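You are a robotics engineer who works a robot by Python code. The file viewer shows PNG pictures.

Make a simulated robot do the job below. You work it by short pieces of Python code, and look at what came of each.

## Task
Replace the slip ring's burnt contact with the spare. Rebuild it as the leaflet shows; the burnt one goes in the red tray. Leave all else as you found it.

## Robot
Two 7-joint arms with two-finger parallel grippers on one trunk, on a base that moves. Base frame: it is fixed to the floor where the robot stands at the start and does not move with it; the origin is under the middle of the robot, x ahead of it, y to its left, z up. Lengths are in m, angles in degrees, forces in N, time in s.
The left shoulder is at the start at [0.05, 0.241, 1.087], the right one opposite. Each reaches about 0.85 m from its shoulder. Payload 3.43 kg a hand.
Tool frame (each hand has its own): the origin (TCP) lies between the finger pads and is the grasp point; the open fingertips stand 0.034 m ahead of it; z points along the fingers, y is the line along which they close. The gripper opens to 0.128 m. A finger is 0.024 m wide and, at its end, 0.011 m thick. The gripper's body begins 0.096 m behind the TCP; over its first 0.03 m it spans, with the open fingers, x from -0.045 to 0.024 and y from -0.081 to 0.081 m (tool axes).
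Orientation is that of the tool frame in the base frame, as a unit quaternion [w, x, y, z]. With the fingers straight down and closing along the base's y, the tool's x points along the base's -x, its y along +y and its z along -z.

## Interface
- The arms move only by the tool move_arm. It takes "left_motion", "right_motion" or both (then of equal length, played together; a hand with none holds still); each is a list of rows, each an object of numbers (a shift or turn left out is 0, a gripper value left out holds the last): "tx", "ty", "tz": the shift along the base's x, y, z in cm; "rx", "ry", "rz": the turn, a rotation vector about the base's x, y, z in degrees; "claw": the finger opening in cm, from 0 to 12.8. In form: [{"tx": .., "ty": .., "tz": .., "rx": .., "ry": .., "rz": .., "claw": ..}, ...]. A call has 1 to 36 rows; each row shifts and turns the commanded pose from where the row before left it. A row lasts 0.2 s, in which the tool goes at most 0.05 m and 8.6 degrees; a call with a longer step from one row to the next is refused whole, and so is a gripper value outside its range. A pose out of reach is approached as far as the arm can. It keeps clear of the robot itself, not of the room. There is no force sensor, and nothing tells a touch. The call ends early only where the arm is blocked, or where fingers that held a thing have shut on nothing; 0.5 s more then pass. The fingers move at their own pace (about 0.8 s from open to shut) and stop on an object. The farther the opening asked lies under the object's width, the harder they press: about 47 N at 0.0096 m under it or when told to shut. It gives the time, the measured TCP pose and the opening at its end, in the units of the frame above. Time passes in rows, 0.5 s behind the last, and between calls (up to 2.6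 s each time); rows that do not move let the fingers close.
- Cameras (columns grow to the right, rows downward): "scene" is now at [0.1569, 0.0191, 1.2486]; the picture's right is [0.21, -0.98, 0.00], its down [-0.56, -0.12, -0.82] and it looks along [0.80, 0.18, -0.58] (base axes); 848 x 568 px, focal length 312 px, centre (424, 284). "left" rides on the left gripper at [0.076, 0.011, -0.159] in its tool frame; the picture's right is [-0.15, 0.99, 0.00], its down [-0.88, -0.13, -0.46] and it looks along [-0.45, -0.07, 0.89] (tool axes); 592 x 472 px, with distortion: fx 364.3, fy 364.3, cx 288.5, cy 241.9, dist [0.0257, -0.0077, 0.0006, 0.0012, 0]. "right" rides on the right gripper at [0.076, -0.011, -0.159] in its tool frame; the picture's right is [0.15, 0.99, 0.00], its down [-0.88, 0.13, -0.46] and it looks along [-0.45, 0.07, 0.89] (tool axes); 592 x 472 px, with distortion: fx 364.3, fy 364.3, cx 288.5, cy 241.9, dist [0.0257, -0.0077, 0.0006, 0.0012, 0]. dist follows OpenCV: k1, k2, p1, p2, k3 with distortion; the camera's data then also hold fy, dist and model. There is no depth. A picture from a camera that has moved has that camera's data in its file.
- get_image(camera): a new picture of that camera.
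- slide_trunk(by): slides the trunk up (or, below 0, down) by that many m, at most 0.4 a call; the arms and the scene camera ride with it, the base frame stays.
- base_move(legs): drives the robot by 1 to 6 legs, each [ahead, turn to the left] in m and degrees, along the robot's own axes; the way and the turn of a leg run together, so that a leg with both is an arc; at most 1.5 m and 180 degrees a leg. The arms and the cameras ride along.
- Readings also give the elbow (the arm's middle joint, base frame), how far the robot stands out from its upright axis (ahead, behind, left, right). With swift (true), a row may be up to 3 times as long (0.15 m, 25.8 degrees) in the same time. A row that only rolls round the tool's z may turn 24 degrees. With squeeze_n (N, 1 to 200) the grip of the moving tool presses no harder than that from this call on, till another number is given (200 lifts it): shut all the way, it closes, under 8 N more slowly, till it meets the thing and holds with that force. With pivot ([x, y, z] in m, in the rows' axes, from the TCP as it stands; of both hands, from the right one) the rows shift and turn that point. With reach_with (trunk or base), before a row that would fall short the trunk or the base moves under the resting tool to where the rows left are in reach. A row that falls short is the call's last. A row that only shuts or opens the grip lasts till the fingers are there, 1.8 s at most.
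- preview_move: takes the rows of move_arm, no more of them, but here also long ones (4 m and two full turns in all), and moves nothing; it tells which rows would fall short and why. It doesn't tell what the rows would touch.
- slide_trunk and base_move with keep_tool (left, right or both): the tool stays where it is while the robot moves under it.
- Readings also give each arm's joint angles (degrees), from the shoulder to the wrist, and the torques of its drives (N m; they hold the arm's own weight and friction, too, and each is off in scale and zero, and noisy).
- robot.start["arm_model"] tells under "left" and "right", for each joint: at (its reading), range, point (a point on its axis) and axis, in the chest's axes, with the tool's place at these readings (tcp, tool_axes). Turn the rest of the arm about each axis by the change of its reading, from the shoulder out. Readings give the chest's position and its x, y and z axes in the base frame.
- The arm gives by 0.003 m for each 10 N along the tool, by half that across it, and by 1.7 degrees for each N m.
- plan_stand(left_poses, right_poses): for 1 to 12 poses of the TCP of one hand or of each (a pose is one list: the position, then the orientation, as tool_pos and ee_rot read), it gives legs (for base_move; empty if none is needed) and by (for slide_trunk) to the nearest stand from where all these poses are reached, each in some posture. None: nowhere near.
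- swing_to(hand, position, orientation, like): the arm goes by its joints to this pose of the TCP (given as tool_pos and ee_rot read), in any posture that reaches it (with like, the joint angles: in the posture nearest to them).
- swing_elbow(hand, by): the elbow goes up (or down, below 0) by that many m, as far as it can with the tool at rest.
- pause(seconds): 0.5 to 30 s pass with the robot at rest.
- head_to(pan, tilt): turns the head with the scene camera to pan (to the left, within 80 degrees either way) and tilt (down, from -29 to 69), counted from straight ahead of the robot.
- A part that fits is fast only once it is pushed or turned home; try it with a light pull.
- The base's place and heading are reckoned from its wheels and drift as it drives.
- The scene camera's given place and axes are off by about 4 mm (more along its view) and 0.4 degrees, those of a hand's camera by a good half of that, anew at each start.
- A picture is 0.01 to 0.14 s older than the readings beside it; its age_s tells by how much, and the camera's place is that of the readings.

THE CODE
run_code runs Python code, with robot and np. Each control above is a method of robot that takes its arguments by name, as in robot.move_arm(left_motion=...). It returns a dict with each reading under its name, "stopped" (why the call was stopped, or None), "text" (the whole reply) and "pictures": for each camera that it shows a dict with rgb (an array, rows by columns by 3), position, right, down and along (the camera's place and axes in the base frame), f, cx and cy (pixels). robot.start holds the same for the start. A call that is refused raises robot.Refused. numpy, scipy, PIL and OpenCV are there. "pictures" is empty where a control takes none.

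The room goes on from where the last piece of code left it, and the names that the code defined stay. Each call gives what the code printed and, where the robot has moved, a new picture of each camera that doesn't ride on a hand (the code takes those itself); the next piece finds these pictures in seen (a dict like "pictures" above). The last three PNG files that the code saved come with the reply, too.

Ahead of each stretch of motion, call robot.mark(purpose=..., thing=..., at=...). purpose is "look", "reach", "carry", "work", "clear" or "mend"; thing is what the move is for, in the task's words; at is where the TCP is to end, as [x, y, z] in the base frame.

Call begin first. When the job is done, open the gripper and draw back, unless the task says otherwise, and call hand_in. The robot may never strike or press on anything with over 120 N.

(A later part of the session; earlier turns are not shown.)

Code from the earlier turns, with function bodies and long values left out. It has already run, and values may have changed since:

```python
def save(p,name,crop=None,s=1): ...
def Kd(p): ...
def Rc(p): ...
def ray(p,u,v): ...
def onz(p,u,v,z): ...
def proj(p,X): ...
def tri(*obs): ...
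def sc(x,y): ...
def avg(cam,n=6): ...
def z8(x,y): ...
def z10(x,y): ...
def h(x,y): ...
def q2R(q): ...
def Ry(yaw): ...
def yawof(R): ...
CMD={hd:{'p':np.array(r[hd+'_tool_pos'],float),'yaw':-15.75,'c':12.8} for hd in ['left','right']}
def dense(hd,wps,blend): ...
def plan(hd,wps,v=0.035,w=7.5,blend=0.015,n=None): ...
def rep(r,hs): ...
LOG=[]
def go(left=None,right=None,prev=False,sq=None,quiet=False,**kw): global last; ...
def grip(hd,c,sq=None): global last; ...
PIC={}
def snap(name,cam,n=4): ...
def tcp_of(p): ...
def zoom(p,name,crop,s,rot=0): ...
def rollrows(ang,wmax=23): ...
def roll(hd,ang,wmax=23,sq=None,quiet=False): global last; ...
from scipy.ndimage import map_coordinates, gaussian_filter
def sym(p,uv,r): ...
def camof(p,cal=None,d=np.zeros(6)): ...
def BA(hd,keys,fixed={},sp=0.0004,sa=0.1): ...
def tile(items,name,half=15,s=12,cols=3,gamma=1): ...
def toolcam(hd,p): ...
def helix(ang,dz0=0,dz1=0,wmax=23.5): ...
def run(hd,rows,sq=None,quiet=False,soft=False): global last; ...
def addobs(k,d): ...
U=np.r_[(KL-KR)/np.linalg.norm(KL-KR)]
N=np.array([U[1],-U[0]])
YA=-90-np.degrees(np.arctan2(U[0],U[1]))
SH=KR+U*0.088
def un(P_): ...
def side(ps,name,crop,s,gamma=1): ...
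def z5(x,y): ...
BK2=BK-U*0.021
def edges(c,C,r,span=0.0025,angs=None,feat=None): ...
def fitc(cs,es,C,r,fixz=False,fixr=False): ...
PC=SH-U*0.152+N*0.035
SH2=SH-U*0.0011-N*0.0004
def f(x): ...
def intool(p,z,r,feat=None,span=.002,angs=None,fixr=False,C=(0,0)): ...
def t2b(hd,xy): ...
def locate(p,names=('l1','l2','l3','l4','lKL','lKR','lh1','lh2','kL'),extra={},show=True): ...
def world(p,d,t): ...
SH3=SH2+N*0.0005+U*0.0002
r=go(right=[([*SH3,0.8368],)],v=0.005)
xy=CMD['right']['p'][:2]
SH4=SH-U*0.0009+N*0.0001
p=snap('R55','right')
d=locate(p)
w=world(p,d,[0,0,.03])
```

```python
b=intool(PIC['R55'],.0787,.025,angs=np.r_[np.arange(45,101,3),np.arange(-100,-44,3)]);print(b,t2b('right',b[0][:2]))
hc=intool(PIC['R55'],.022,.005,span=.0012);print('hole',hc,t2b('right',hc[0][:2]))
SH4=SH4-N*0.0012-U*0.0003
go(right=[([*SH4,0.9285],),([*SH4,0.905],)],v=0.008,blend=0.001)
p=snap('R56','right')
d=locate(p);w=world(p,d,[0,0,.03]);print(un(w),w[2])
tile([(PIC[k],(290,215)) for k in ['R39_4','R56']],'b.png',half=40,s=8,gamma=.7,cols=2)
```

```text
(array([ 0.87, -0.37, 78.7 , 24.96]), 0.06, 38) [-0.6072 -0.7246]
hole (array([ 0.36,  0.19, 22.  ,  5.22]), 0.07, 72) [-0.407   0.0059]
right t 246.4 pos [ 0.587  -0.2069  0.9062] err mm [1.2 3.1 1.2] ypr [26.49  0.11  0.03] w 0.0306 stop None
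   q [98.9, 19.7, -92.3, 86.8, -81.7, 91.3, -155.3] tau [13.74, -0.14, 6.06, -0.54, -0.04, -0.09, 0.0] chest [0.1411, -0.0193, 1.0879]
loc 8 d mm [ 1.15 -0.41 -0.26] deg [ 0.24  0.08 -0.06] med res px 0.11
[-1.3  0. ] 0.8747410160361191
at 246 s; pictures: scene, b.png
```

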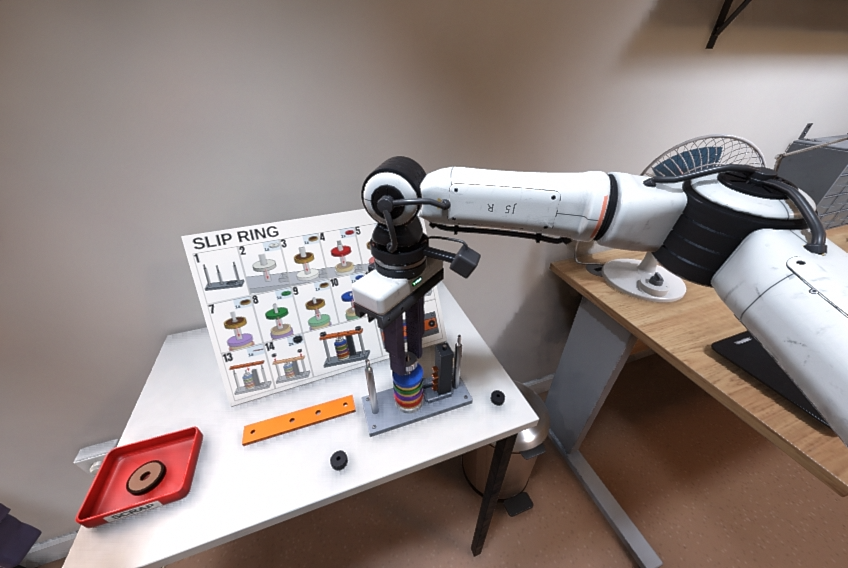

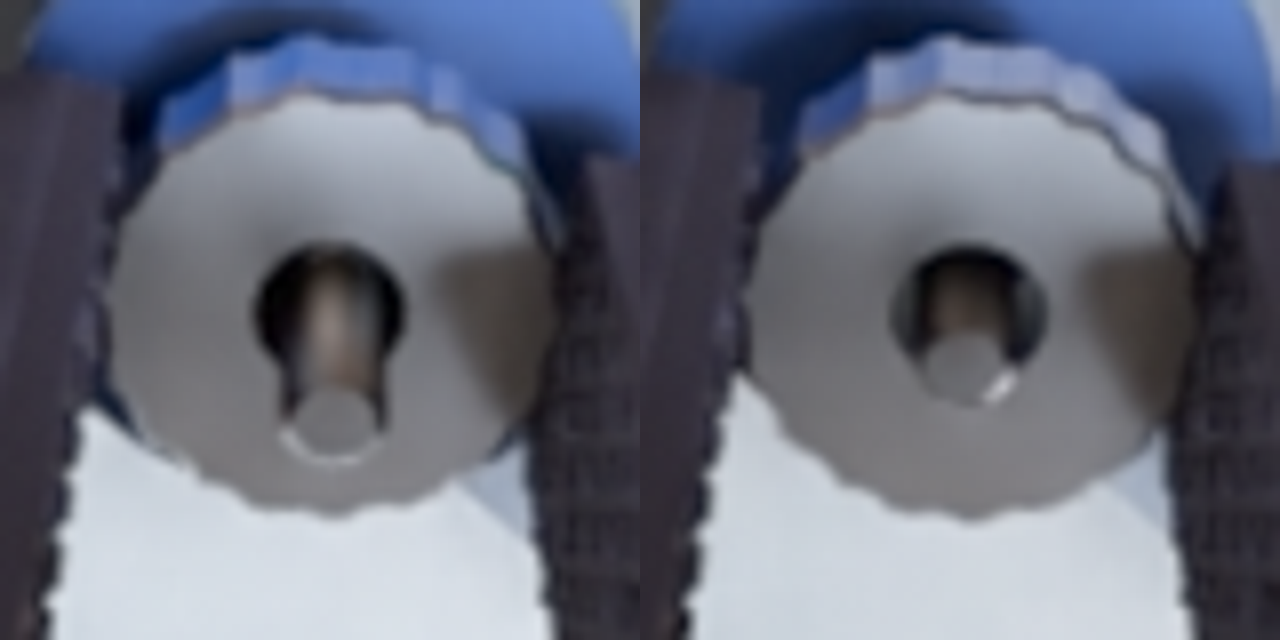

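```python
SH4=SH4+U*0.0002+N*0.0004
go(right=[([*SH4,0.8905],)],v=0.005)
p=snap('R57','right');d=locate(p);w=world(p,d,[0,0,0]);print(un(w),w[2])
assert w[2]<0.8945
robot.mark(purpose='work',thing='collar nut of the slip ring',at=[*SH4,0.8875])
run('right',helix(-315,-0.0004,-0.0005))
p=snap('R58_0','right');d=locate(p);w=world(p,d,[0,0,0]);print(un(w),w[2])
for k in ['R38','R40_1','R40_2','R40_3','R40_4']:
    d=locate(PIC[k]);w=world(PIC[k],d,[0,0,0]);print(k,un(w),w[2])
tile([(PIC[k],(290,215)) for k in ['R57','R58_0','R38']],'b.png',half=40,s=6,gamma=.7)
```

```text
right t 247.6 pos [ 0.5887 -0.2092  0.8962] err mm [2.5 0.6 5.7] ypr [26.49  0.11  0.03] w 0.0306 stop None
   q [97.7, 19.9, -92.8, 87.1, -82.7, 90.2, -155.3] tau [10.17, 0.16, 3.24, -0.29, -0.27, 0.12, 0.02] chest [0.1407, -0.019, 1.0881]
loc 5 d mm [ 1.61 -0.65 -1.61] deg [-0.03  0.04  0.05] med res px 0.18
[-1.4  1. ] 0.8888857353794464
right t 251.2 pos [ 0.5878 -0.2078  0.8923] err mm [1.6 2.  2.7] ypr [71.86  0.04 -0.25] w 0.0303 stop None
   q [113.8, 16.2, -115.1, 87.5, -65.7, 74.3, 155.4] tau [10.47, -0.34, 2.74, -1.53, 0.05, 0.33, 0.04] chest [0.1407, -0.019, 1.0877]
loc 4 d mm [-1.16  0.32  0.86] deg [ 0.13  0.13 -0.15] med res px 0.32
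[-0.8 -1.9] 0.8904607833834137
loc 7 d mm [ 0.59  0.92 -0.19] deg [-0.01  0.08 -0.02] med res px 0.09
R38 [0.3 0.6] 0.8876059259484756
loc 5 d mm [-0.98 -0.41  0.4 ] deg [-0.02  0.07  0.23] med res px 0.57
R40_1 [-1.2 -0.8] 0.8892959877320452
loc 7 d mm [ 0.4   0.31 -0.8 ] deg [ 0.    0.09 -0.24] med res px 0.1
R40_2 [-0.3  0.5] 0.8892951570126149
loc 7 d mm [-1.53  0.53  2.61] deg [-0.14 -0.06 -0.06] med res px 0.16
R40_3 [-0.4 -1.5] 0.8939095409255572
loc 5 d mm [ 0.68  0.52 -0.99] deg [ 0.08 -0.02 -0.52] med res px 0.16
R40_4 [-0.1  0.7] 0.8915136689326698
at 251 s; pictures: scene, b.png
```

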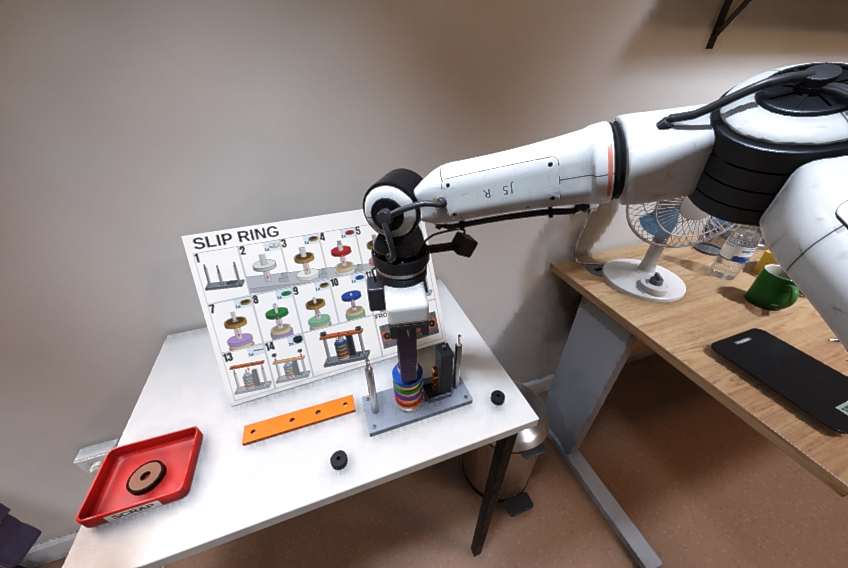

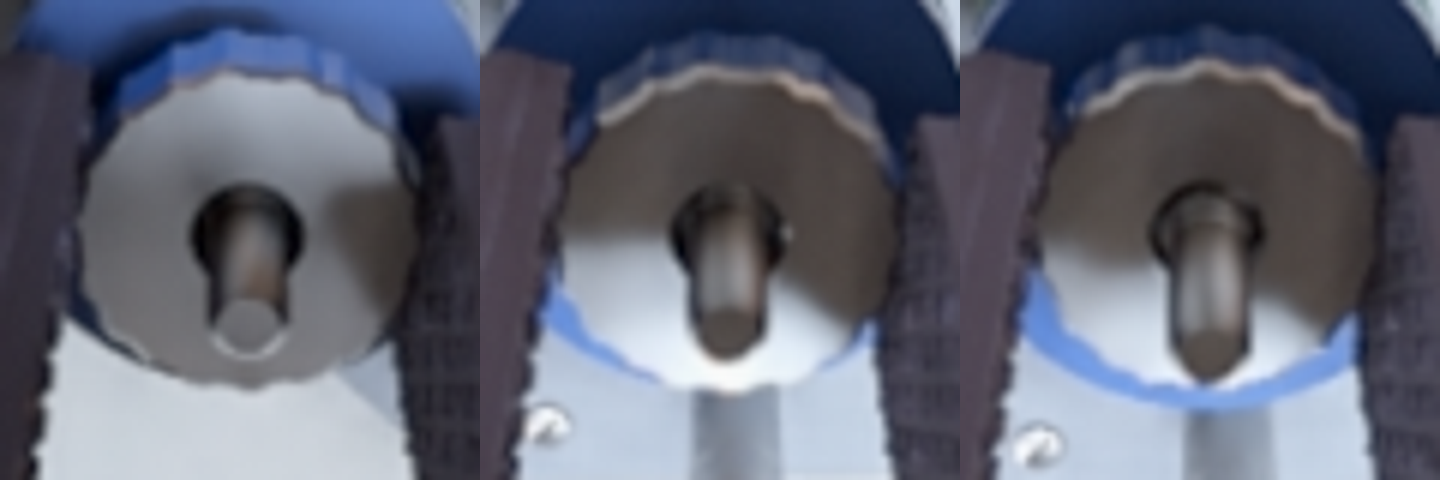

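```python
tile([(PIC[k],(290,215)) for k in ['R40_2','R40_3','R40_4','R58_0','R39_2','R39_3','R39_4','R57']],'b.png',half=32,s=6,gamma=.7,cols=4)
for l in LOG[-1:]: print(l['text'])
```

```text
time_s: 251.2
left_tool_pos: [0.5272, 0.2097, 0.9556]
left_ee_rot: [-0.001, 0.176, 0.984, 0.0]
left_gripper_width: 0.0577
left_joint angles: [98.2, 80.0, -75.2, 130.3, 106.5, -106.3, 48.3]
left_joint torques: [9.32, -0.04, 4.64, -2.31, -0.01, -0.04, -0.09]
left_elbow: [0.4038, 0.4714, 1.1047]
right_tool_pos: [0.5878, -0.2078, 0.8923]
right_ee_rot: [0.001, -0.587, 0.81, -0.002]
right_gripper_width: 0.0303
right_joint angles: [113.8, 16.2, -115.1, 87.5, -65.7, 74.3, 155.4]
right_joint torques: [10.47, -0.34, 2.74, -1.53, 0.05, 0.33, 0.04]
right_elbow: [0.3777, -0.4082, 1.2019]
right joints allow a turn about the tool's z of: [30.0, -330.0]
trunk travel left (down, up): [-0.258, 0.143]
robot x, y, heading: [0.1405, -0.0185, -16.0]
stands out: [0.545, 0.28, 0.607, 0.379]
chest position: [0.1407, -0.019, 1.0877]
chest axes: [[0.9625, -0.2713, 0.0007], [0.2713, 0.9625, -0.0002], [-0.0006, 0.0004, 1.0]]
head pan, tilt: [-12.0, 34.9]
at 251 s; pictures: b.png
```

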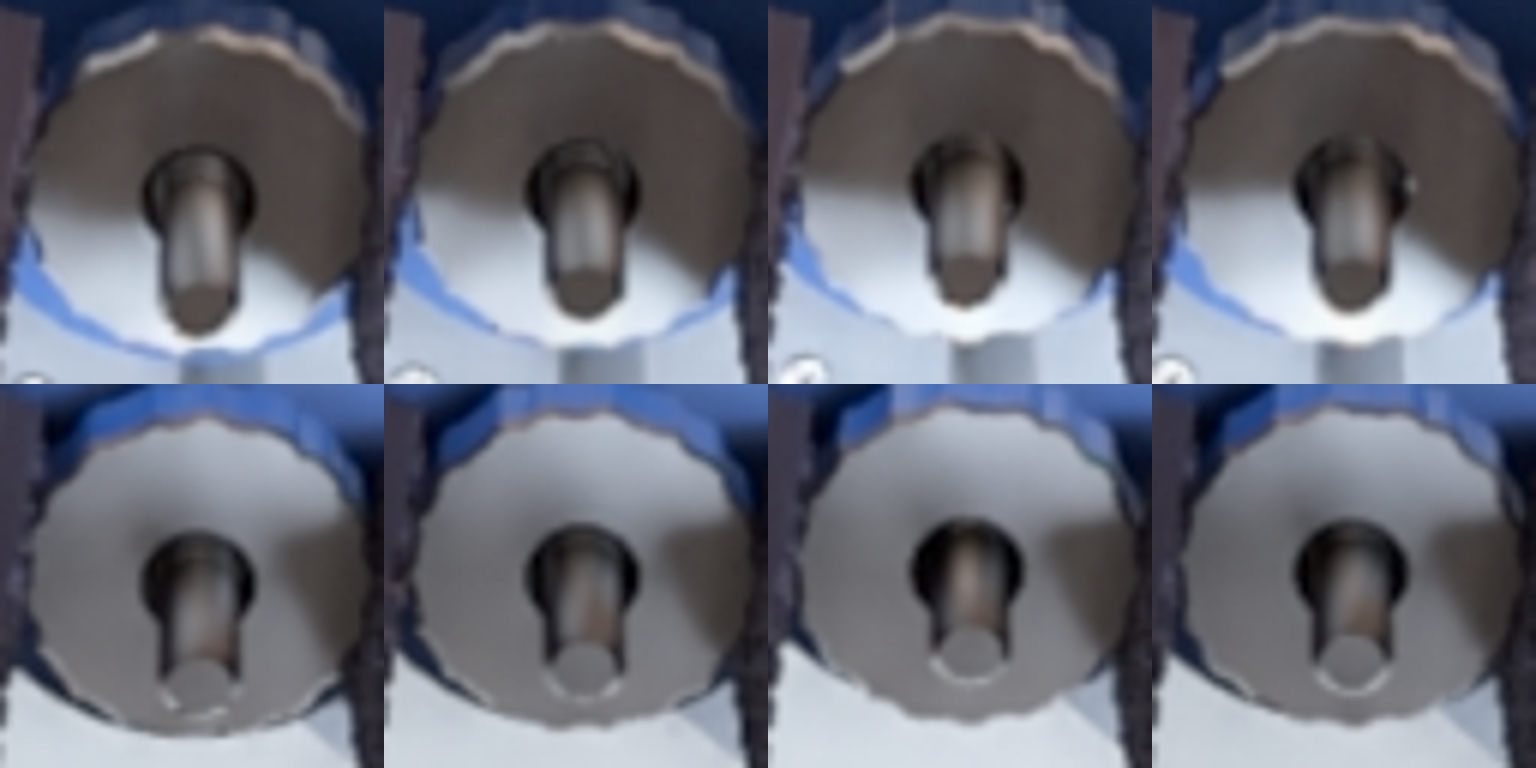

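```python
for i in range(1,4):
    run('right',[{'claw':3.9}]+helix(315,0.0022 if i==1 else 0,0)+[{'claw':0}],sq=22,quiet=True)
    r=run('right',helix(-315,-0.0005,-0.0006))
    snap('R58_%d'%i,'right')
    if abs(r['right_joint torques'][6])>0.25: break
tile([(PIC[k],(290,215)) for k in ['R40_4','R40_3','R40_2','R40_1']+[k for k in PIC if k.startswith('R58_')]],'b.png',half=32,s=6,gamma=.7,cols=4)
```

```text
right t 260.1 pos [ 0.5877 -0.2084  0.8896] err mm [ 1.5  1.4 -1.1] ypr [71.61 -0.04  0.25] w 0.031 stop None
   q [112.9, 16.4, -114.3, 87.1, -66.1, 75.0, 155.4] tau [15.4, 0.94, 5.33, -3.31, -0.64, -0.21, 0.05] chest [0.1422, -0.0211, 1.0865]
right t 269.0 pos [ 0.5882 -0.2085  0.8895] err mm [ 2.   1.3 -0.1] ypr [71.35 -0.29  0.21] w 0.0302 stop None
   q [112.3, 16.8, -113.9, 87.4, -66.8, 74.9, 155.8] tau [14.74, 0.54, 5.17, -2.88, -0.62, -0.37, 0.05] chest [0.1425, -0.0204, 1.0872]
right t 277.9 pos [ 0.5863 -0.2087  0.8889] err mm [0.1 1.1 0.4] ypr [71.86 -0.13  0.19] w 0.0312 stop None
   q [112.2, 16.7, -113.8, 87.3, -67.0, 75.1, 155.5] tau [14.63, 0.56, 5.04, -2.88, -0.65, -0.35, 0.05] chest [0.1412, -0.0198, 1.0881]
at 278 s; pictures: scene, b.png
```

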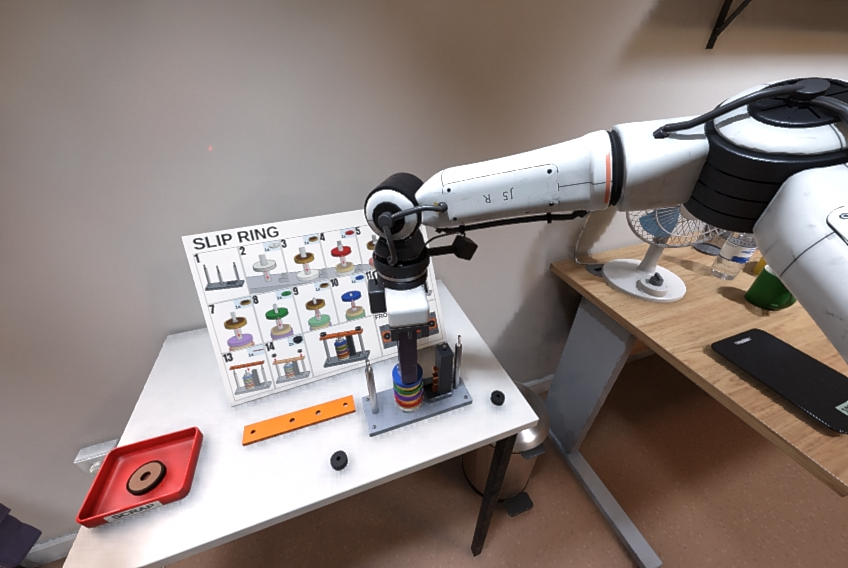

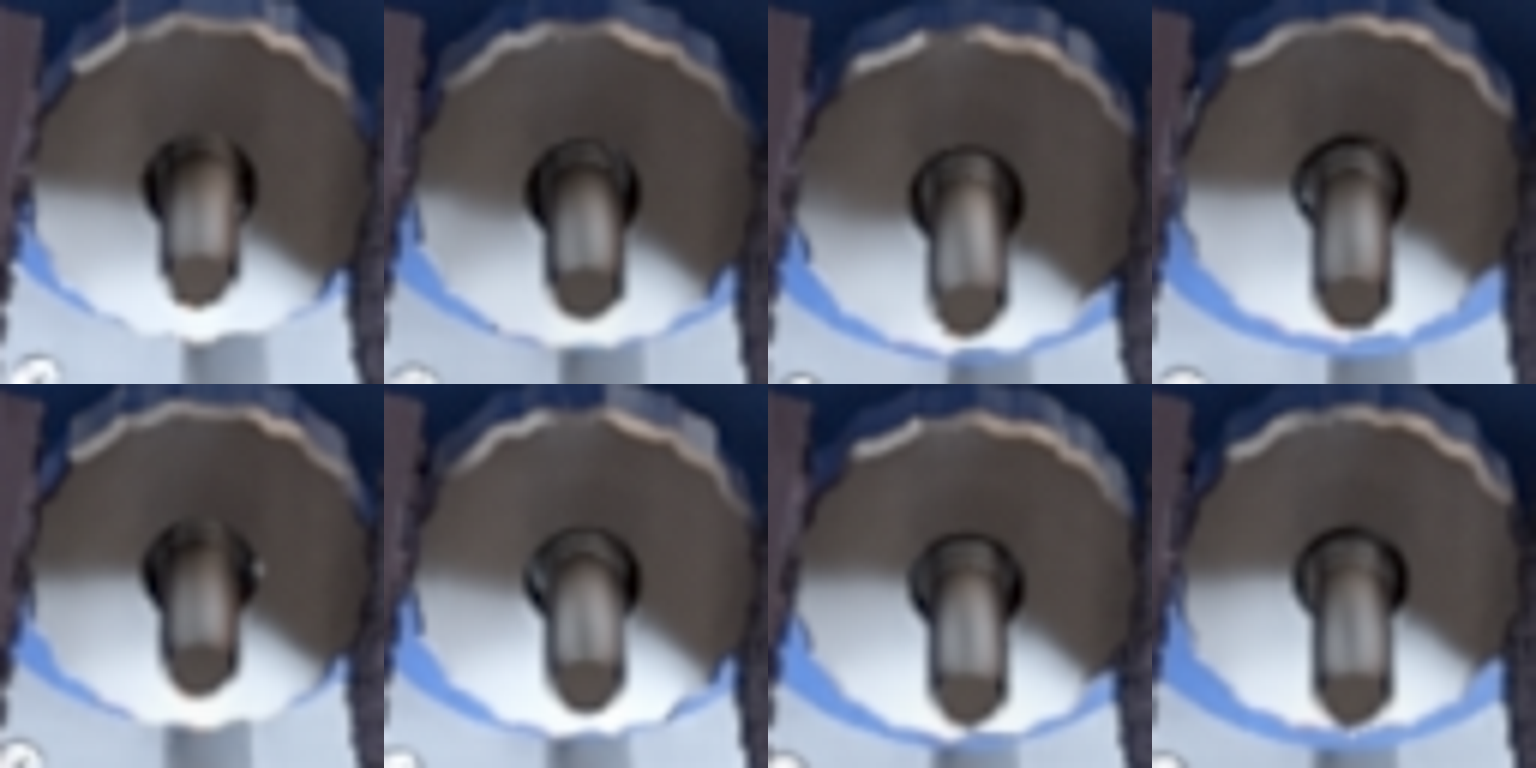

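```python
def prof(p,u0,u1,v0,v1):
    g=p['rgb'].astype(float).mean(2);vs=np.arange(v0,v1,.05)
    return vs,np.mean([map_coordinates(g,[vs,np.full_like(vs,u)],order=3) for u in np.linspace(u0,u1,5)],0)
def depth(p):
    vs,a=prof(p,289.5,292,202,210);g=np.gradient(a);v1=vs[np.argmin(g)]
    vs,a=prof(p,289.5,292,230,242);g=np.gradient(a);v2=vs[np.argmax(g)]
    return round(v1,2),round(v2,2),round(v2-v1,2)
for k in ['R37','R38','R40_1','R40_2','R40_3','R40_4','R58_0','R58_1','R58_2','R58_3']: print(k,depth(PIC[k]),intool(PIC[k],.022,.0052,[-1,-1,-1],span=.001,angs=np.arange(-100,101,5)))
tile([(PIC[k],(290,215)) for k in ['R38','R40_1','R58_3']],'b.png',half=36,s=7,gamma=.7,cols=3)
```

```text
R37 (np.float64(203.75), np.float64(237.45), np.float64(33.7)) (array([ 0.88,  0.59, 22.  ,  5.31]), 0.09, 41)
R38 (np.float64(204.6), np.float64(238.45), np.float64(33.85)) (array([ 0.46,  0.12, 22.  ,  5.24]), 0.13, 41)
R40_1 (np.float64(205.1), np.float64(237.4), np.float64(32.3)) (array([ 0.39,  0.19, 22.  ,  5.26]), 0.1, 41)
R40_2 (np.float64(206.5), np.float64(239.0), np.float64(32.5)) (array([-0.49,  0.36, 22.  ,  5.19]), 0.07, 41)
R40_3 (np.float64(205.35), np.float64(236.05), np.float64(30.7)) (array([ 0.16,  0.3 , 22.  ,  5.21]), 0.07, 41)
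R40_4 (np.float64(207.5), np.float64(233.95), np.float64(26.45)) (array([ 0.52,  0.29, 22.  ,  5.21]), 0.1, 41)
R58_0 (np.float64(208.4), np.float64(234.8), np.float64(26.4)) (array([ 0.49,  0.24, 22.  ,  5.13]), 0.12, 41)
R58_1 (np.float64(206.25), np.float64(237.5), np.float64(31.25)) (array([-0.41,  0.31, 22.  ,  5.33]), 0.07, 41)
R58_2 (np.float64(207.3), np.float64(239.5), np.float64(32.2)) (array([-0.99,  0.33, 22.  ,  5.34]), 0.06, 41)
R58_3 (np.float64(206.3), np.float64(239.6), np.float64(33.3)) (array([-0.43,  0.28, 22.  ,  5.3 ]), 0.05, 41)
at 278 s; pictures: b.png
```

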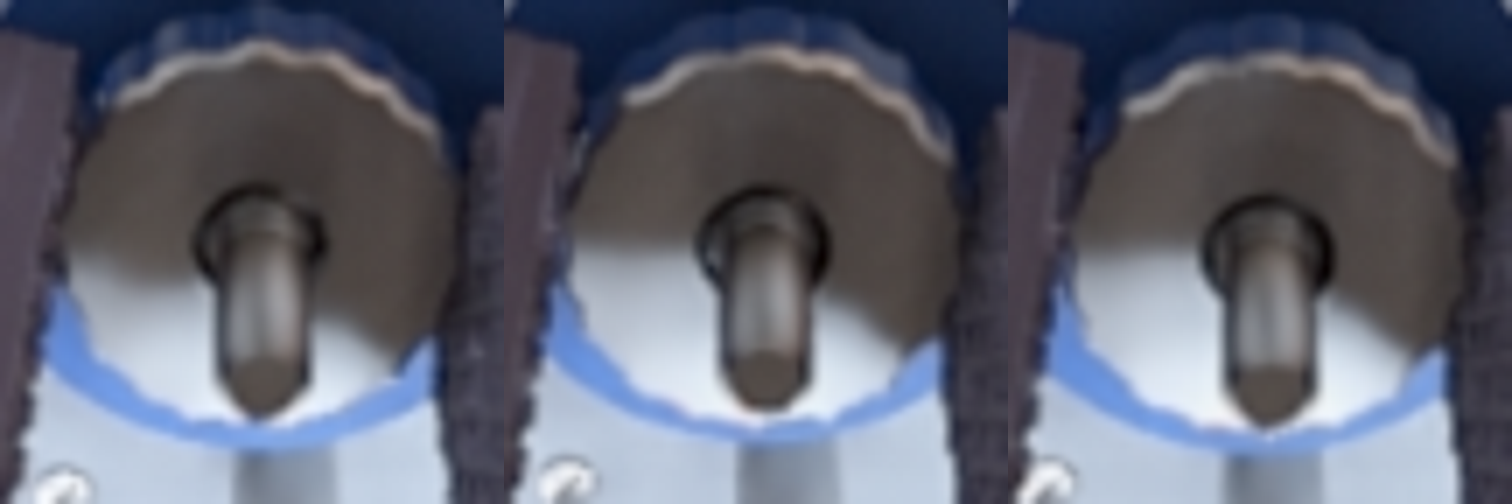

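```python
rows=helix(315,-0.0004,0);rows[0]['tx']=0.05;rows[0]['ty']=0.02
run('right',[{'claw':3.9}]+rows+[{'claw':0}],sq=25,quiet=True)
snap('R59_s','right')
r=run('right',helix(-170,-0.0002,-0.0003));snap('R59_0','right');ks=['R59_s','R59_0']
for i in range(1,3):
    if abs(r['right_joint torques'][6])>0.25: break
    r=run('right',[{'rz':-8},{'rz':-12},{'rz':-12},{'rz':-8}]);snap('R59_%d'%i,'right');ks.append('R59_%d'%i)
print([depth(PIC[k]) for k in ks])
tile([(PIC[k],(290,215)) for k in ks],'b.png',half=42,s=7,gamma=.7,cols=2)
```

```text
right t 285.4 pos [ 0.5872 -0.2092  0.8875] err mm [ 0.5  0.4 -0.1] ypr [-143.02   -0.36   -0.  ] w 0.0304 stop None
   q [103.1, 19.3, -101.2, 87.3, -77.0, 84.2, 13.4] tau [14.63, -1.12, 6.48, -2.1, -0.3, -0.83, 0.07] chest [0.1409, -0.0203, 1.0863]
right t 286.5 pos [ 0.5862 -0.2085  0.8883] err mm [-0.5  1.1  0.7] ypr [176.56  -0.35  -0.1 ] w 0.0304 stop None
   q [105.1, 18.8, -104.0, 87.4, -75.0, 82.1, 53.4] tau [14.63, -0.96, 6.18, -2.17, -0.74, -0.99, 0.05] chest [0.1406, -0.0206, 1.0879]
right t 287.7 pos [ 0.5866 -0.208   0.8881] err mm [-0.1  1.6  0.5] ypr [136.46  -0.68   0.15] w 0.0304 stop None
   q [106.6, 18.4, -106.3, 87.1, -72.9, 80.4, 92.7] tau [15.35, 1.33, 5.52, -2.71, -1.35, -0.54, 0.0] chest [0.1405, -0.0204, 1.0879]
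[(np.float64(204.45), np.float64(241.95), np.float64(37.5)), (np.float64(204.65), np.float64(241.3), np.float64(36.65)), (np.float64(204.75), np.float64(241.3), np.float64(36.55)), (np.float64(204.85), np.float64(241.45), np.float64(36.6))]
at 288 s; pictures: scene, b.png
```

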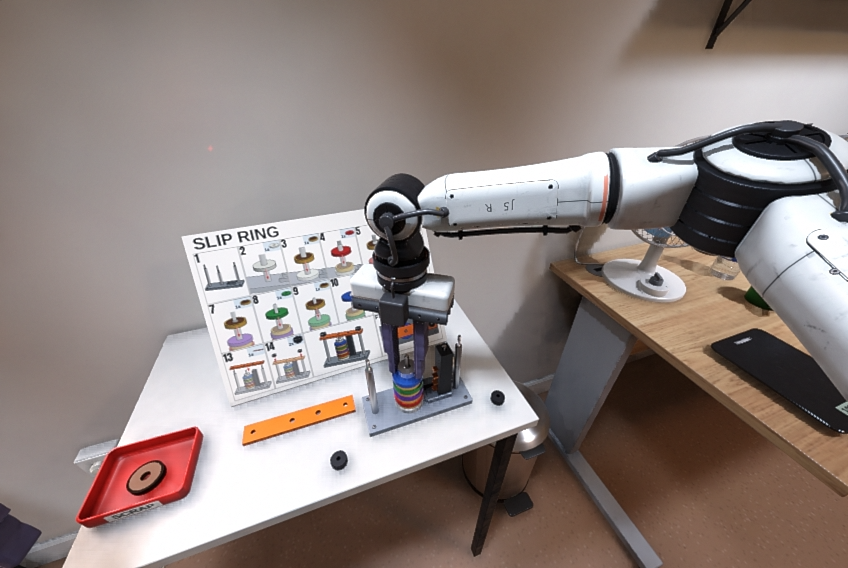

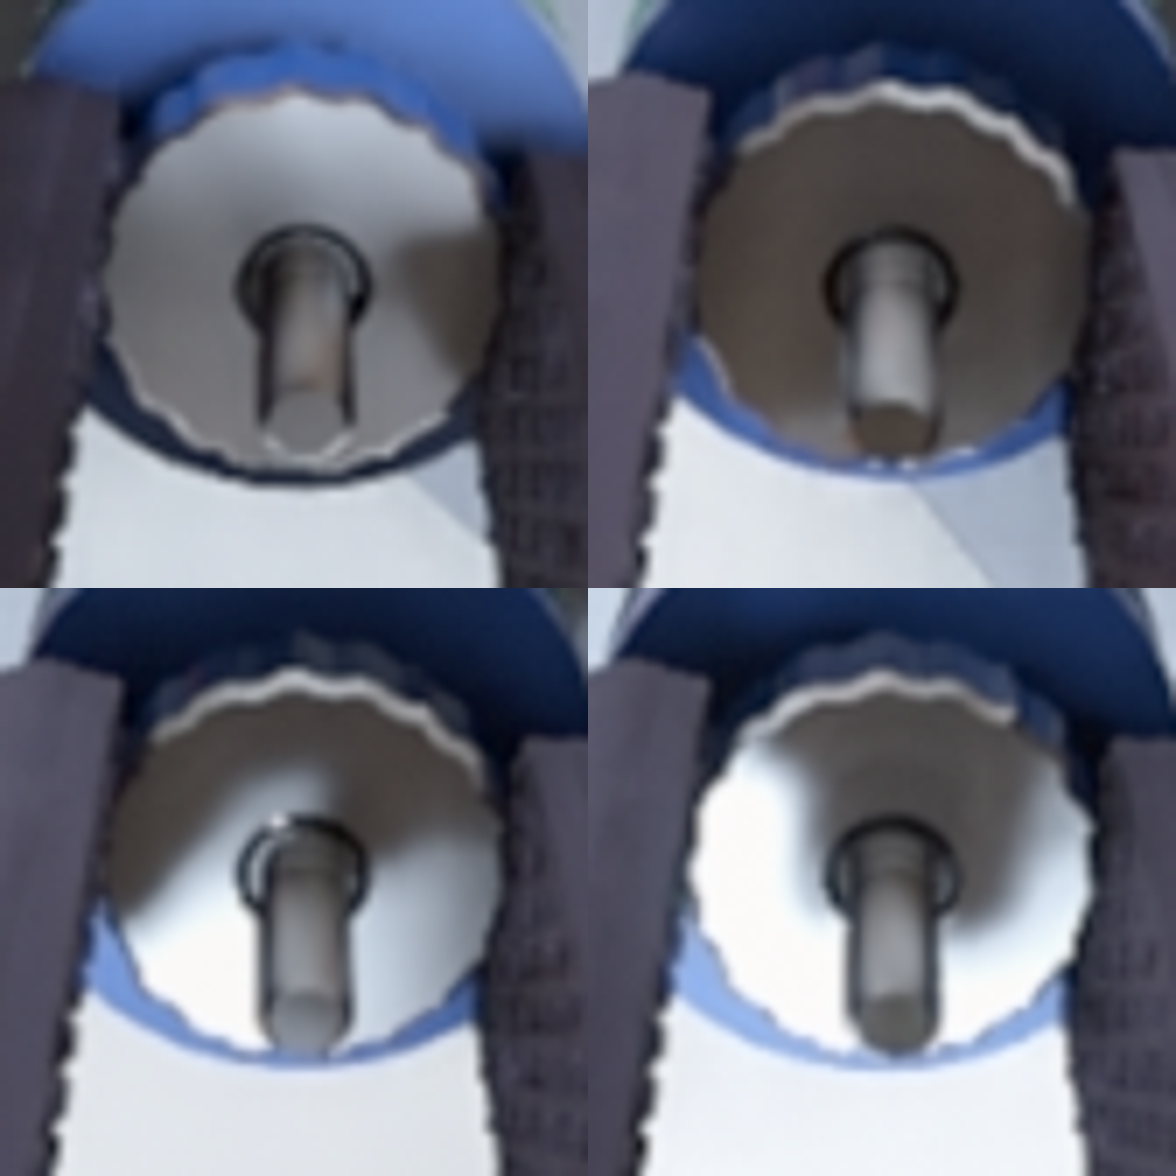

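```python
ks=['R38','R59_2']
for i in range(3,5):
    r=run('right',[{'rz':-8},{'rz':-14},{'rz':-8}]);snap('R59_%d'%i,'right');ks.append('R59_%d'%i)
    if abs(r['right_joint torques'][6])>0.25: break
print([depth(PIC[k]) for k in ks])
tile([(PIC[k],(290,215)) for k in ks],'b.png',half=42,s=7,gamma=.7,cols=2)
```

```text
right t 288.7 pos [ 0.5869 -0.2082  0.8883] err mm [0.2 1.4 0.7] ypr [107.09   0.09  -0.07] w 0.0309 stop None
   q [109.6, 17.7, -110.1, 87.5, -70.3, 77.7, 121.5] tau [13.4, 0.47, 5.86, -2.38, 0.07, -0.24, 0.24] chest [0.1426, -0.0205, 1.087]
right t 289.6 pos [ 0.5866 -0.2079  0.8884] err mm [-0.1  1.7  0.8] ypr [77.25  0.16 -0.02] w 0.0309 stop None
   q [111.4, 16.9, -112.7, 87.3, -68.2, 76.1, 150.6] tau [14.22, -0.01, 5.32, -3.24, -0.4, -0.31, 0.22] chest [0.1424, -0.0205, 1.0871]
[(np.float64(204.6), np.float64(238.45), np.float64(33.85)), (np.float64(204.85), np.float64(241.45), np.float64(36.6)), (np.float64(208.3), np.float64(233.45), np.float64(25.15)), (np.float64(208.05), np.float64(241.35), np.float64(33.3))]
at 290 s; pictures: scene, b.png
```

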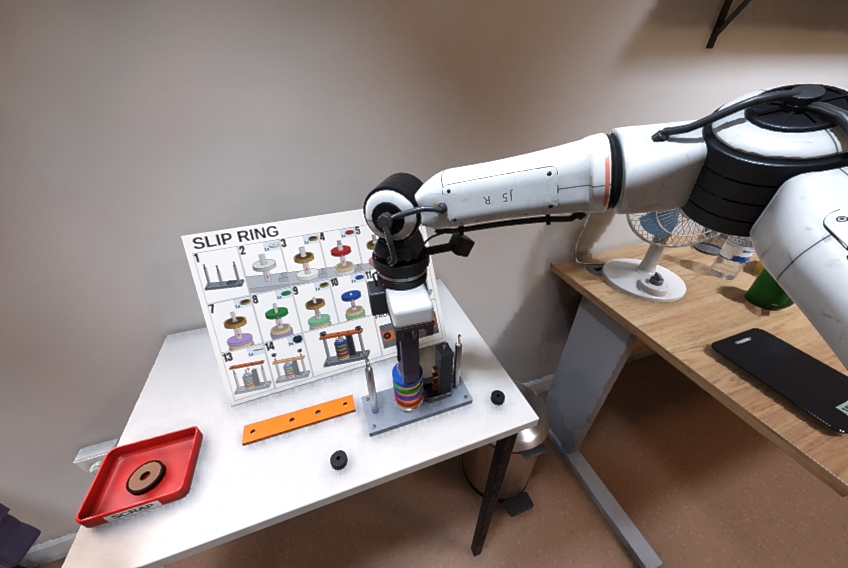

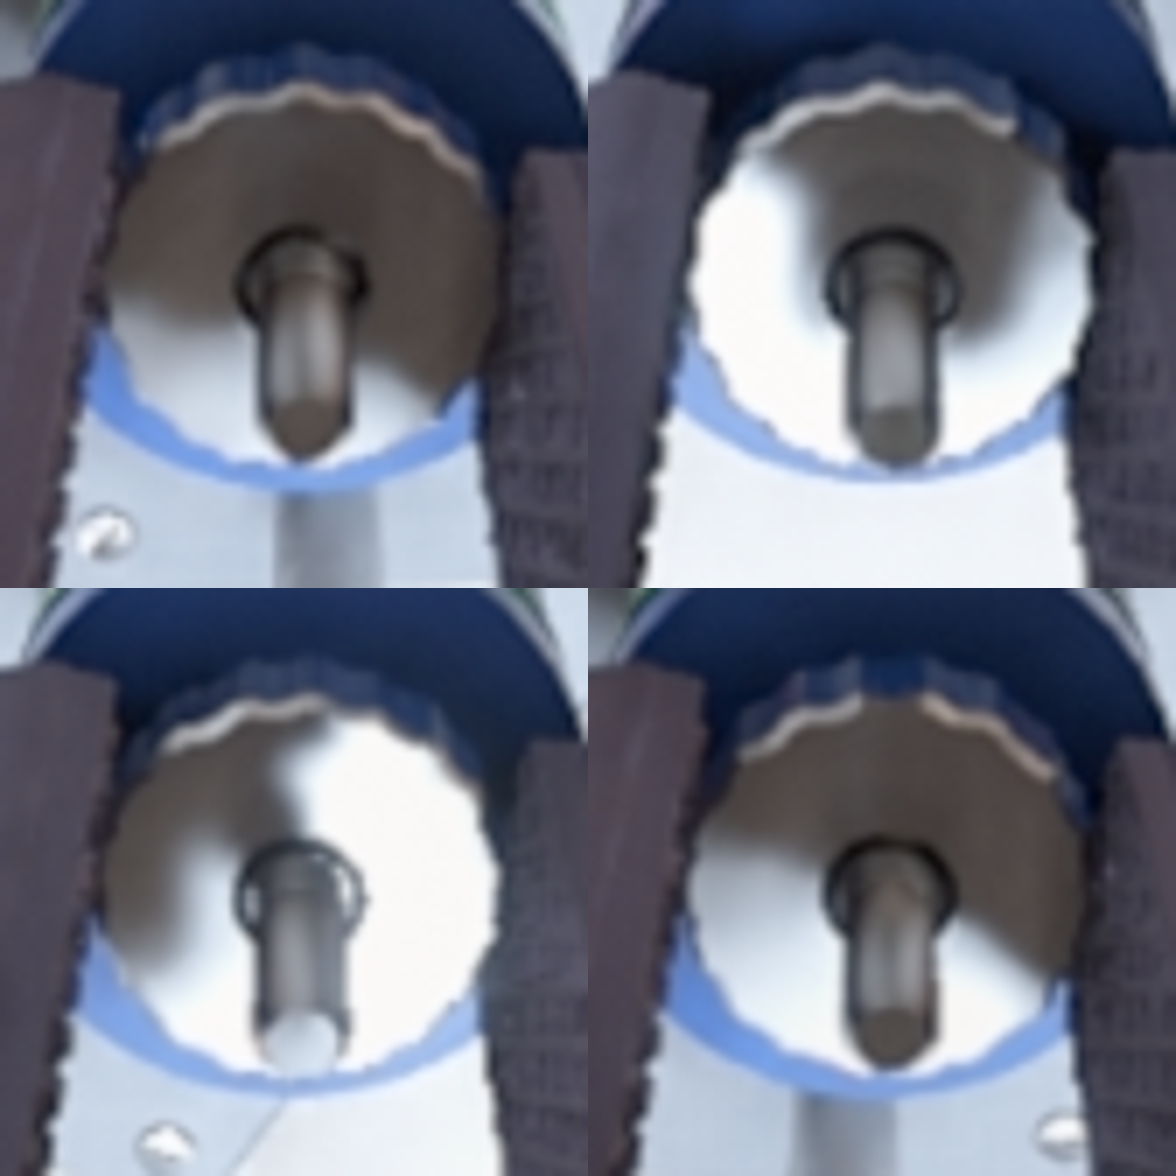

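```python
def flutes(p,z,r,C=None,ns=range(12,26),angs=None,yaw=None):
    tl=toolcam(p['cam'],p);g=p['rgb'].astype(float)
    angs=np.r_[np.arange(-60,60,1.),np.arange(120,240,1.)] if angs is None else angs
    e=edges(tl,np.r_[C,z],r,.0012,angs);Pw=np.array([onz(tl,*uv,z)[:2] for uv in e])-C
    a=np.arctan2(Pw[:,1],Pw[:,0]);rr=np.linalg.norm(Pw,axis=1)*1e3;out=[]
    yaw=yawof(q2R(p['tq']))[0]
    for n in ns:
        A=np.stack([np.ones_like(a),np.cos(a),np.sin(a),np.cos(n*a),np.sin(n*a)],1);w=np.ones_like(a)
        for it in range(6):
            x=np.linalg.lstsq(A*w[:,None],rr*w,rcond=None)[0];w=1/np.sqrt(1+((A@x-rr)/.15)**2)
        ph=np.degrees(np.arctan2(x[4],x[3]))/n
        out.append((round(float(np.hypot(x[3],x[4])),3),n,round(float(ph),1),round(float((yaw+180-ph)%(360/n)),1)))
    return sorted(out)[::-1][:2]
for k in ['R37','R38','R39_0','R58_3','R59_s','R59_0','R59_1','R59_2','R59_3','R59_4']:
    C=intool(PIC[k],.022,.0052,[-1,-1,-1],span=.0012,angs=np.arange(-100,101,5),C=(-.001,0) if k in('R59_3','R59_4') else (0,0))[0][:2]/1e3
    print(k,round(PIC[k]['cmd']['yaw']),C*1e3,flutes(PIC[k],.022,.0152,C))
```

```text
R37 -290 [0.89 0.58] [(0.103, 18, 9.2, 0.7), (0.092, 23, 6.2, 8.9)]
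R38 -290 [0.5  0.12] [(0.312, 19, -0.1, 3.7), (0.147, 15, 8.7, 1.2)]
R39_0 25 [0.68 0.26] [(0.216, 18, 7.1, 18.1), (0.191, 20, 8.3, 16.9)]
R58_3 -288 [-0.4   0.27] [(0.316, 13, 11.8, 18.5), (0.258, 18, -7.4, 19.3)]
R59_s 27 [0.71 0.31] [(0.183, 18, 6.7, 0.3), (0.16, 20, 7.9, 1.2)]
R59_0 -143 [0.5 0.3] [(0.357, 20, -1.6, 2.6), (0.342, 21, 1.0, 1.7)]
R59_1 -183 [0.53 0.32] [(0.356, 16, -0.0, 19.1), (0.266, 12, 13.9, 12.7)]
R59_2 -223 [0.25 0.38] [(0.225, 17, -1.9, 0.7), (0.191, 14, -7.6, 15.5)]
R59_3 -253 [-1.42  0.22] [(0.215, 18, -9.4, 16.5), (0.179, 22, -1.7, 10.6)]
R59_4 -283 [-1.2   0.36] [(0.262, 19, -7.2, 18.2), (0.172, 13, 9.8, 25.9)]
at 290 s; pictures: none, as the robot has not moved
```

```python
r=run('right',[{'claw':0},{'rz':-4},{'rz':-5},{'rz':-3}],sq=48);snap('R60','right')
tile([(PIC[k],(290,215)) for k in ['R59_4','R60','R37','R38']],'b.png',half=42,s=7,gamma=.7,cols=2)
print(depth(PIC['R60']))
```

```text
right t 290.6 pos [ 0.5863 -0.2081  0.8871] err mm [-0.4  1.5 -0.5] ypr [64.93 -0.22  0.13] w 0.0303 stop None
   q [112.2, 16.7, -113.7, 87.5, -67.1, 75.0, 162.6] tau [14.29, 0.74, 5.23, -2.1, -0.08, -0.21, 0.12] chest [0.1426, -0.0205, 1.087]
(np.float64(206.05), np.float64(240.3), np.float64(34.25))
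at 291 s; pictures: scene, b.png
```

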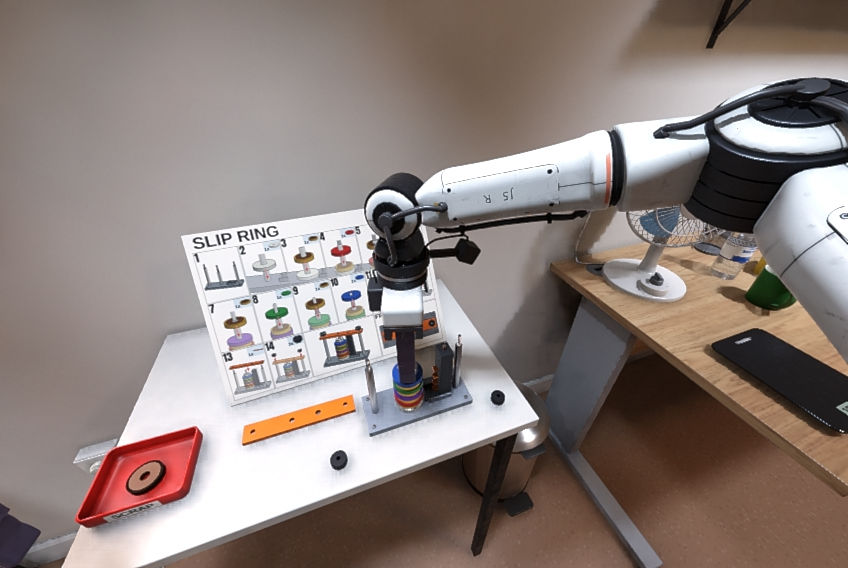

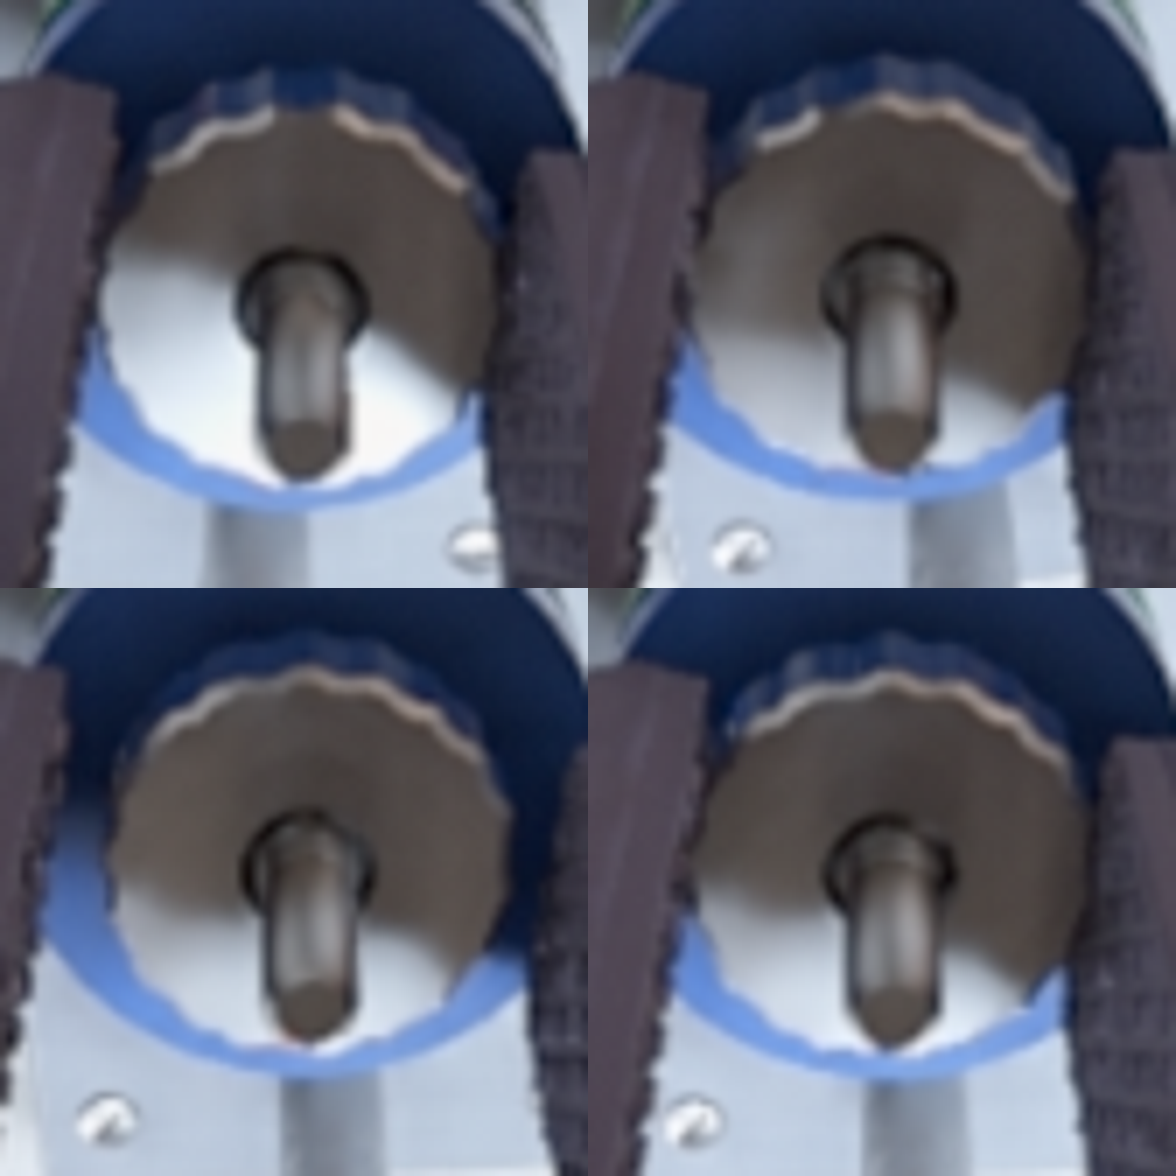

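```python
run('right',[{'claw':3.9}]+helix(YA+57-CMD['right']['yaw']),quiet=True)
snap('R61_o','right')
grip('right',0,sq=45);snap('R61_0','right')
run('right',[{'rz':-8},{'rz':-17},{'rz':-17},{'rz':-8}]);snap('R61_1','right')
run('right',[{'rz':-7}]);snap('R61_2','right')
tile([(PIC[k],(290,215)) for k in ['R61_o','R61_0','R61_1','R61_2']],'b.png',half=42,s=7,gamma=.7,cols=2)
```

```text
right t 295.1 pos [ 0.5879 -0.2081  0.8878] err mm [1.2 1.5 0.2] ypr [-40.86  -0.07   0.15] w 0.0306 stop None
   q [99.7, 20.1, -96.5, 87.6, -80.8, 87.1, -88.0] tau [13.74, -0.57, 6.14, -0.98, 0.07, -0.12, -0.01] chest [0.1426, -0.0205, 1.087]
right t 296.3 pos [ 0.5874 -0.2091  0.8888] err mm [0.7 0.5 1.2] ypr [-90.49  -0.08  -0.4 ] w 0.0301 stop None
   q [100.8, 19.6, -98.1, 87.0, -79.4, 86.5, -38.9] tau [14.71, -0.01, 6.45, -1.75, -0.42, -0.7, 0.34] chest [0.1424, -0.0206, 1.087]
right t 296.8 pos [ 0.5863 -0.2081  0.887 ] err mm [-0.4  1.5 -0.6] ypr [-96.97  -0.08   0.09] w 0.0301 stop None
   q [101.0, 19.7, -98.3, 87.6, -79.5, 86.0, -32.0] tau [14.13, 0.38, 6.04, -2.43, -0.35, -0.52, 0.57] chest [0.1427, -0.0204, 1.087]
at 297 s; pictures: scene, b.png
```

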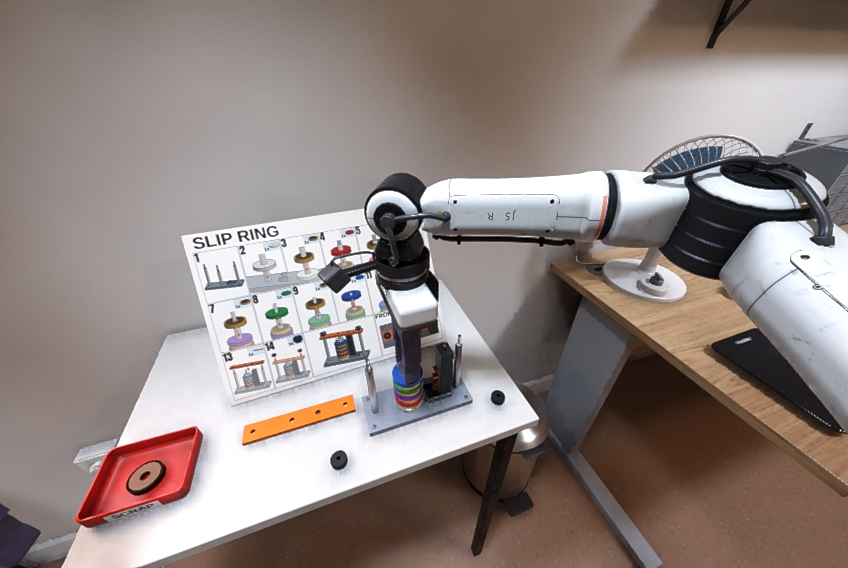

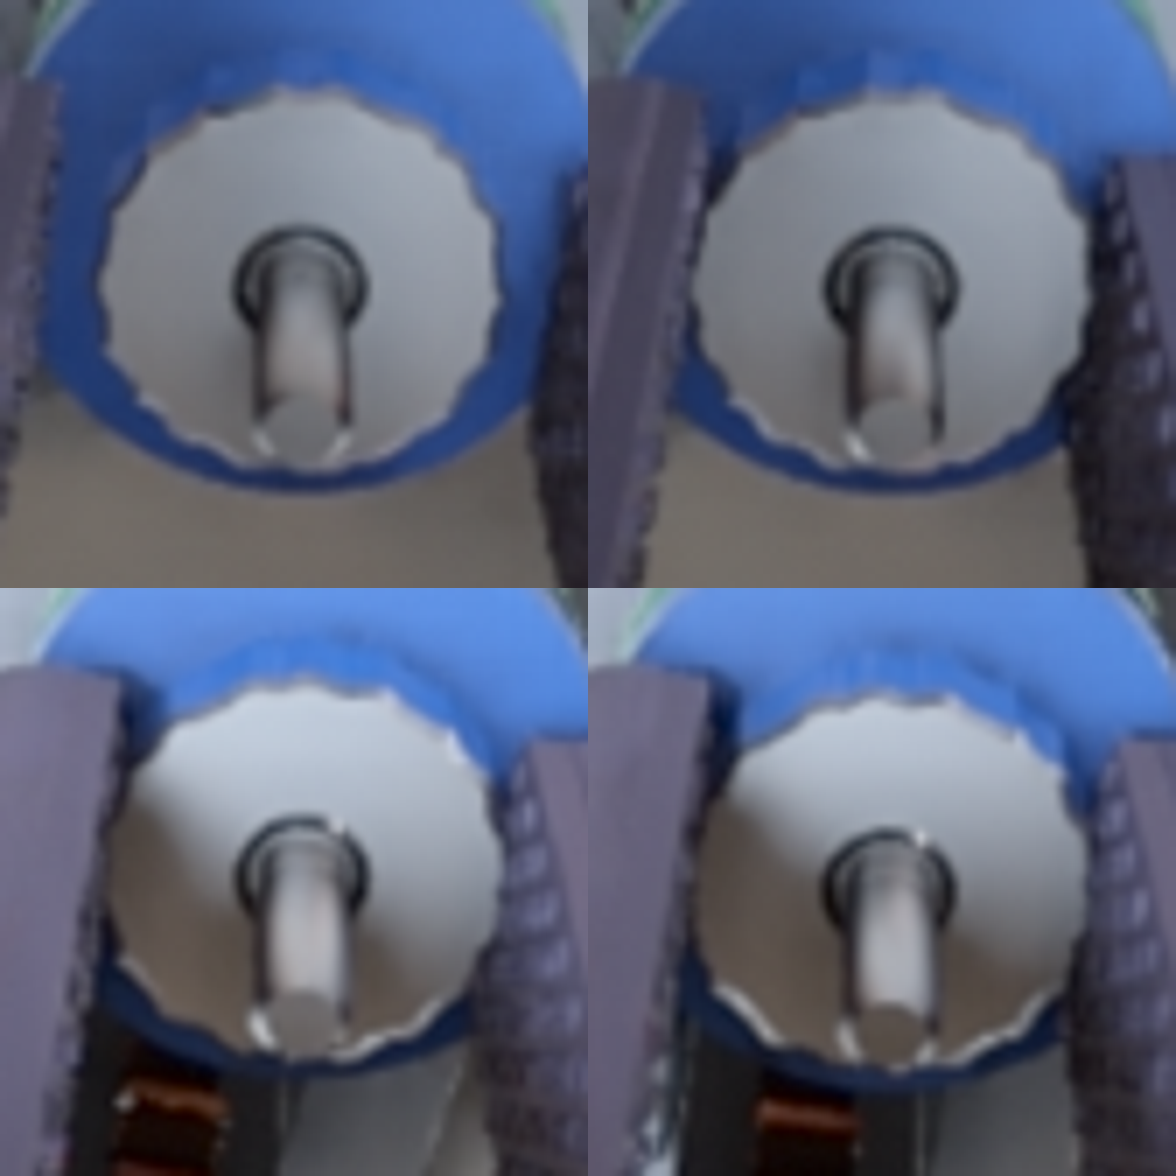

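```python
xy=CMD['right']['p'][:2]
robot.mark(purpose='clear',thing='collar nut of the slip ring',at=[*xy,0.945])
grip('right',4.2)
robot.mark(purpose='reach',thing='brush block of the slip ring',at=[*BK2,0.845])
BK3=BK2-N*0.0004-U*0.0003
go(right=[([*xy,0.95],),([*BK3,0.95],YA),([*BK3,0.845],)],v=0.03,blend=0.015)
p=snap('R62','right')
side([PIC[k] for k in ['R35','R62']],'a.png',(200,20,400,360),3.2,.7)
```

```text
right t 297.6 pos [ 0.5868 -0.2083  0.8871] err mm [ 0.1  1.3 -0.5] ypr [-98.03   0.     0.  ] w 0.0423 stop None
   q [101.0, 19.7, -98.3, 87.5, -79.5, 85.9, -31.0] tau [14.13, 0.17, 5.85, -0.75, 0.04, -0.11, 0.02] chest [0.1426, -0.0205, 1.087]
right t 299.8 pos [ 0.5787 -0.2691  0.8456] err mm [0.3 2.  0.6] ypr [-98.03   0.08  -0.09] w 0.0423 stop None
   q [97.2, 28.9, -100.8, 91.7, -83.9, 82.6, -35.9] tau [14.05, -0.6, 6.32, -0.89, 0.07, 0.01, -0.05] chest [0.1426, -0.0205, 1.0868]
at 300 s; pictures: scene, a.png
```

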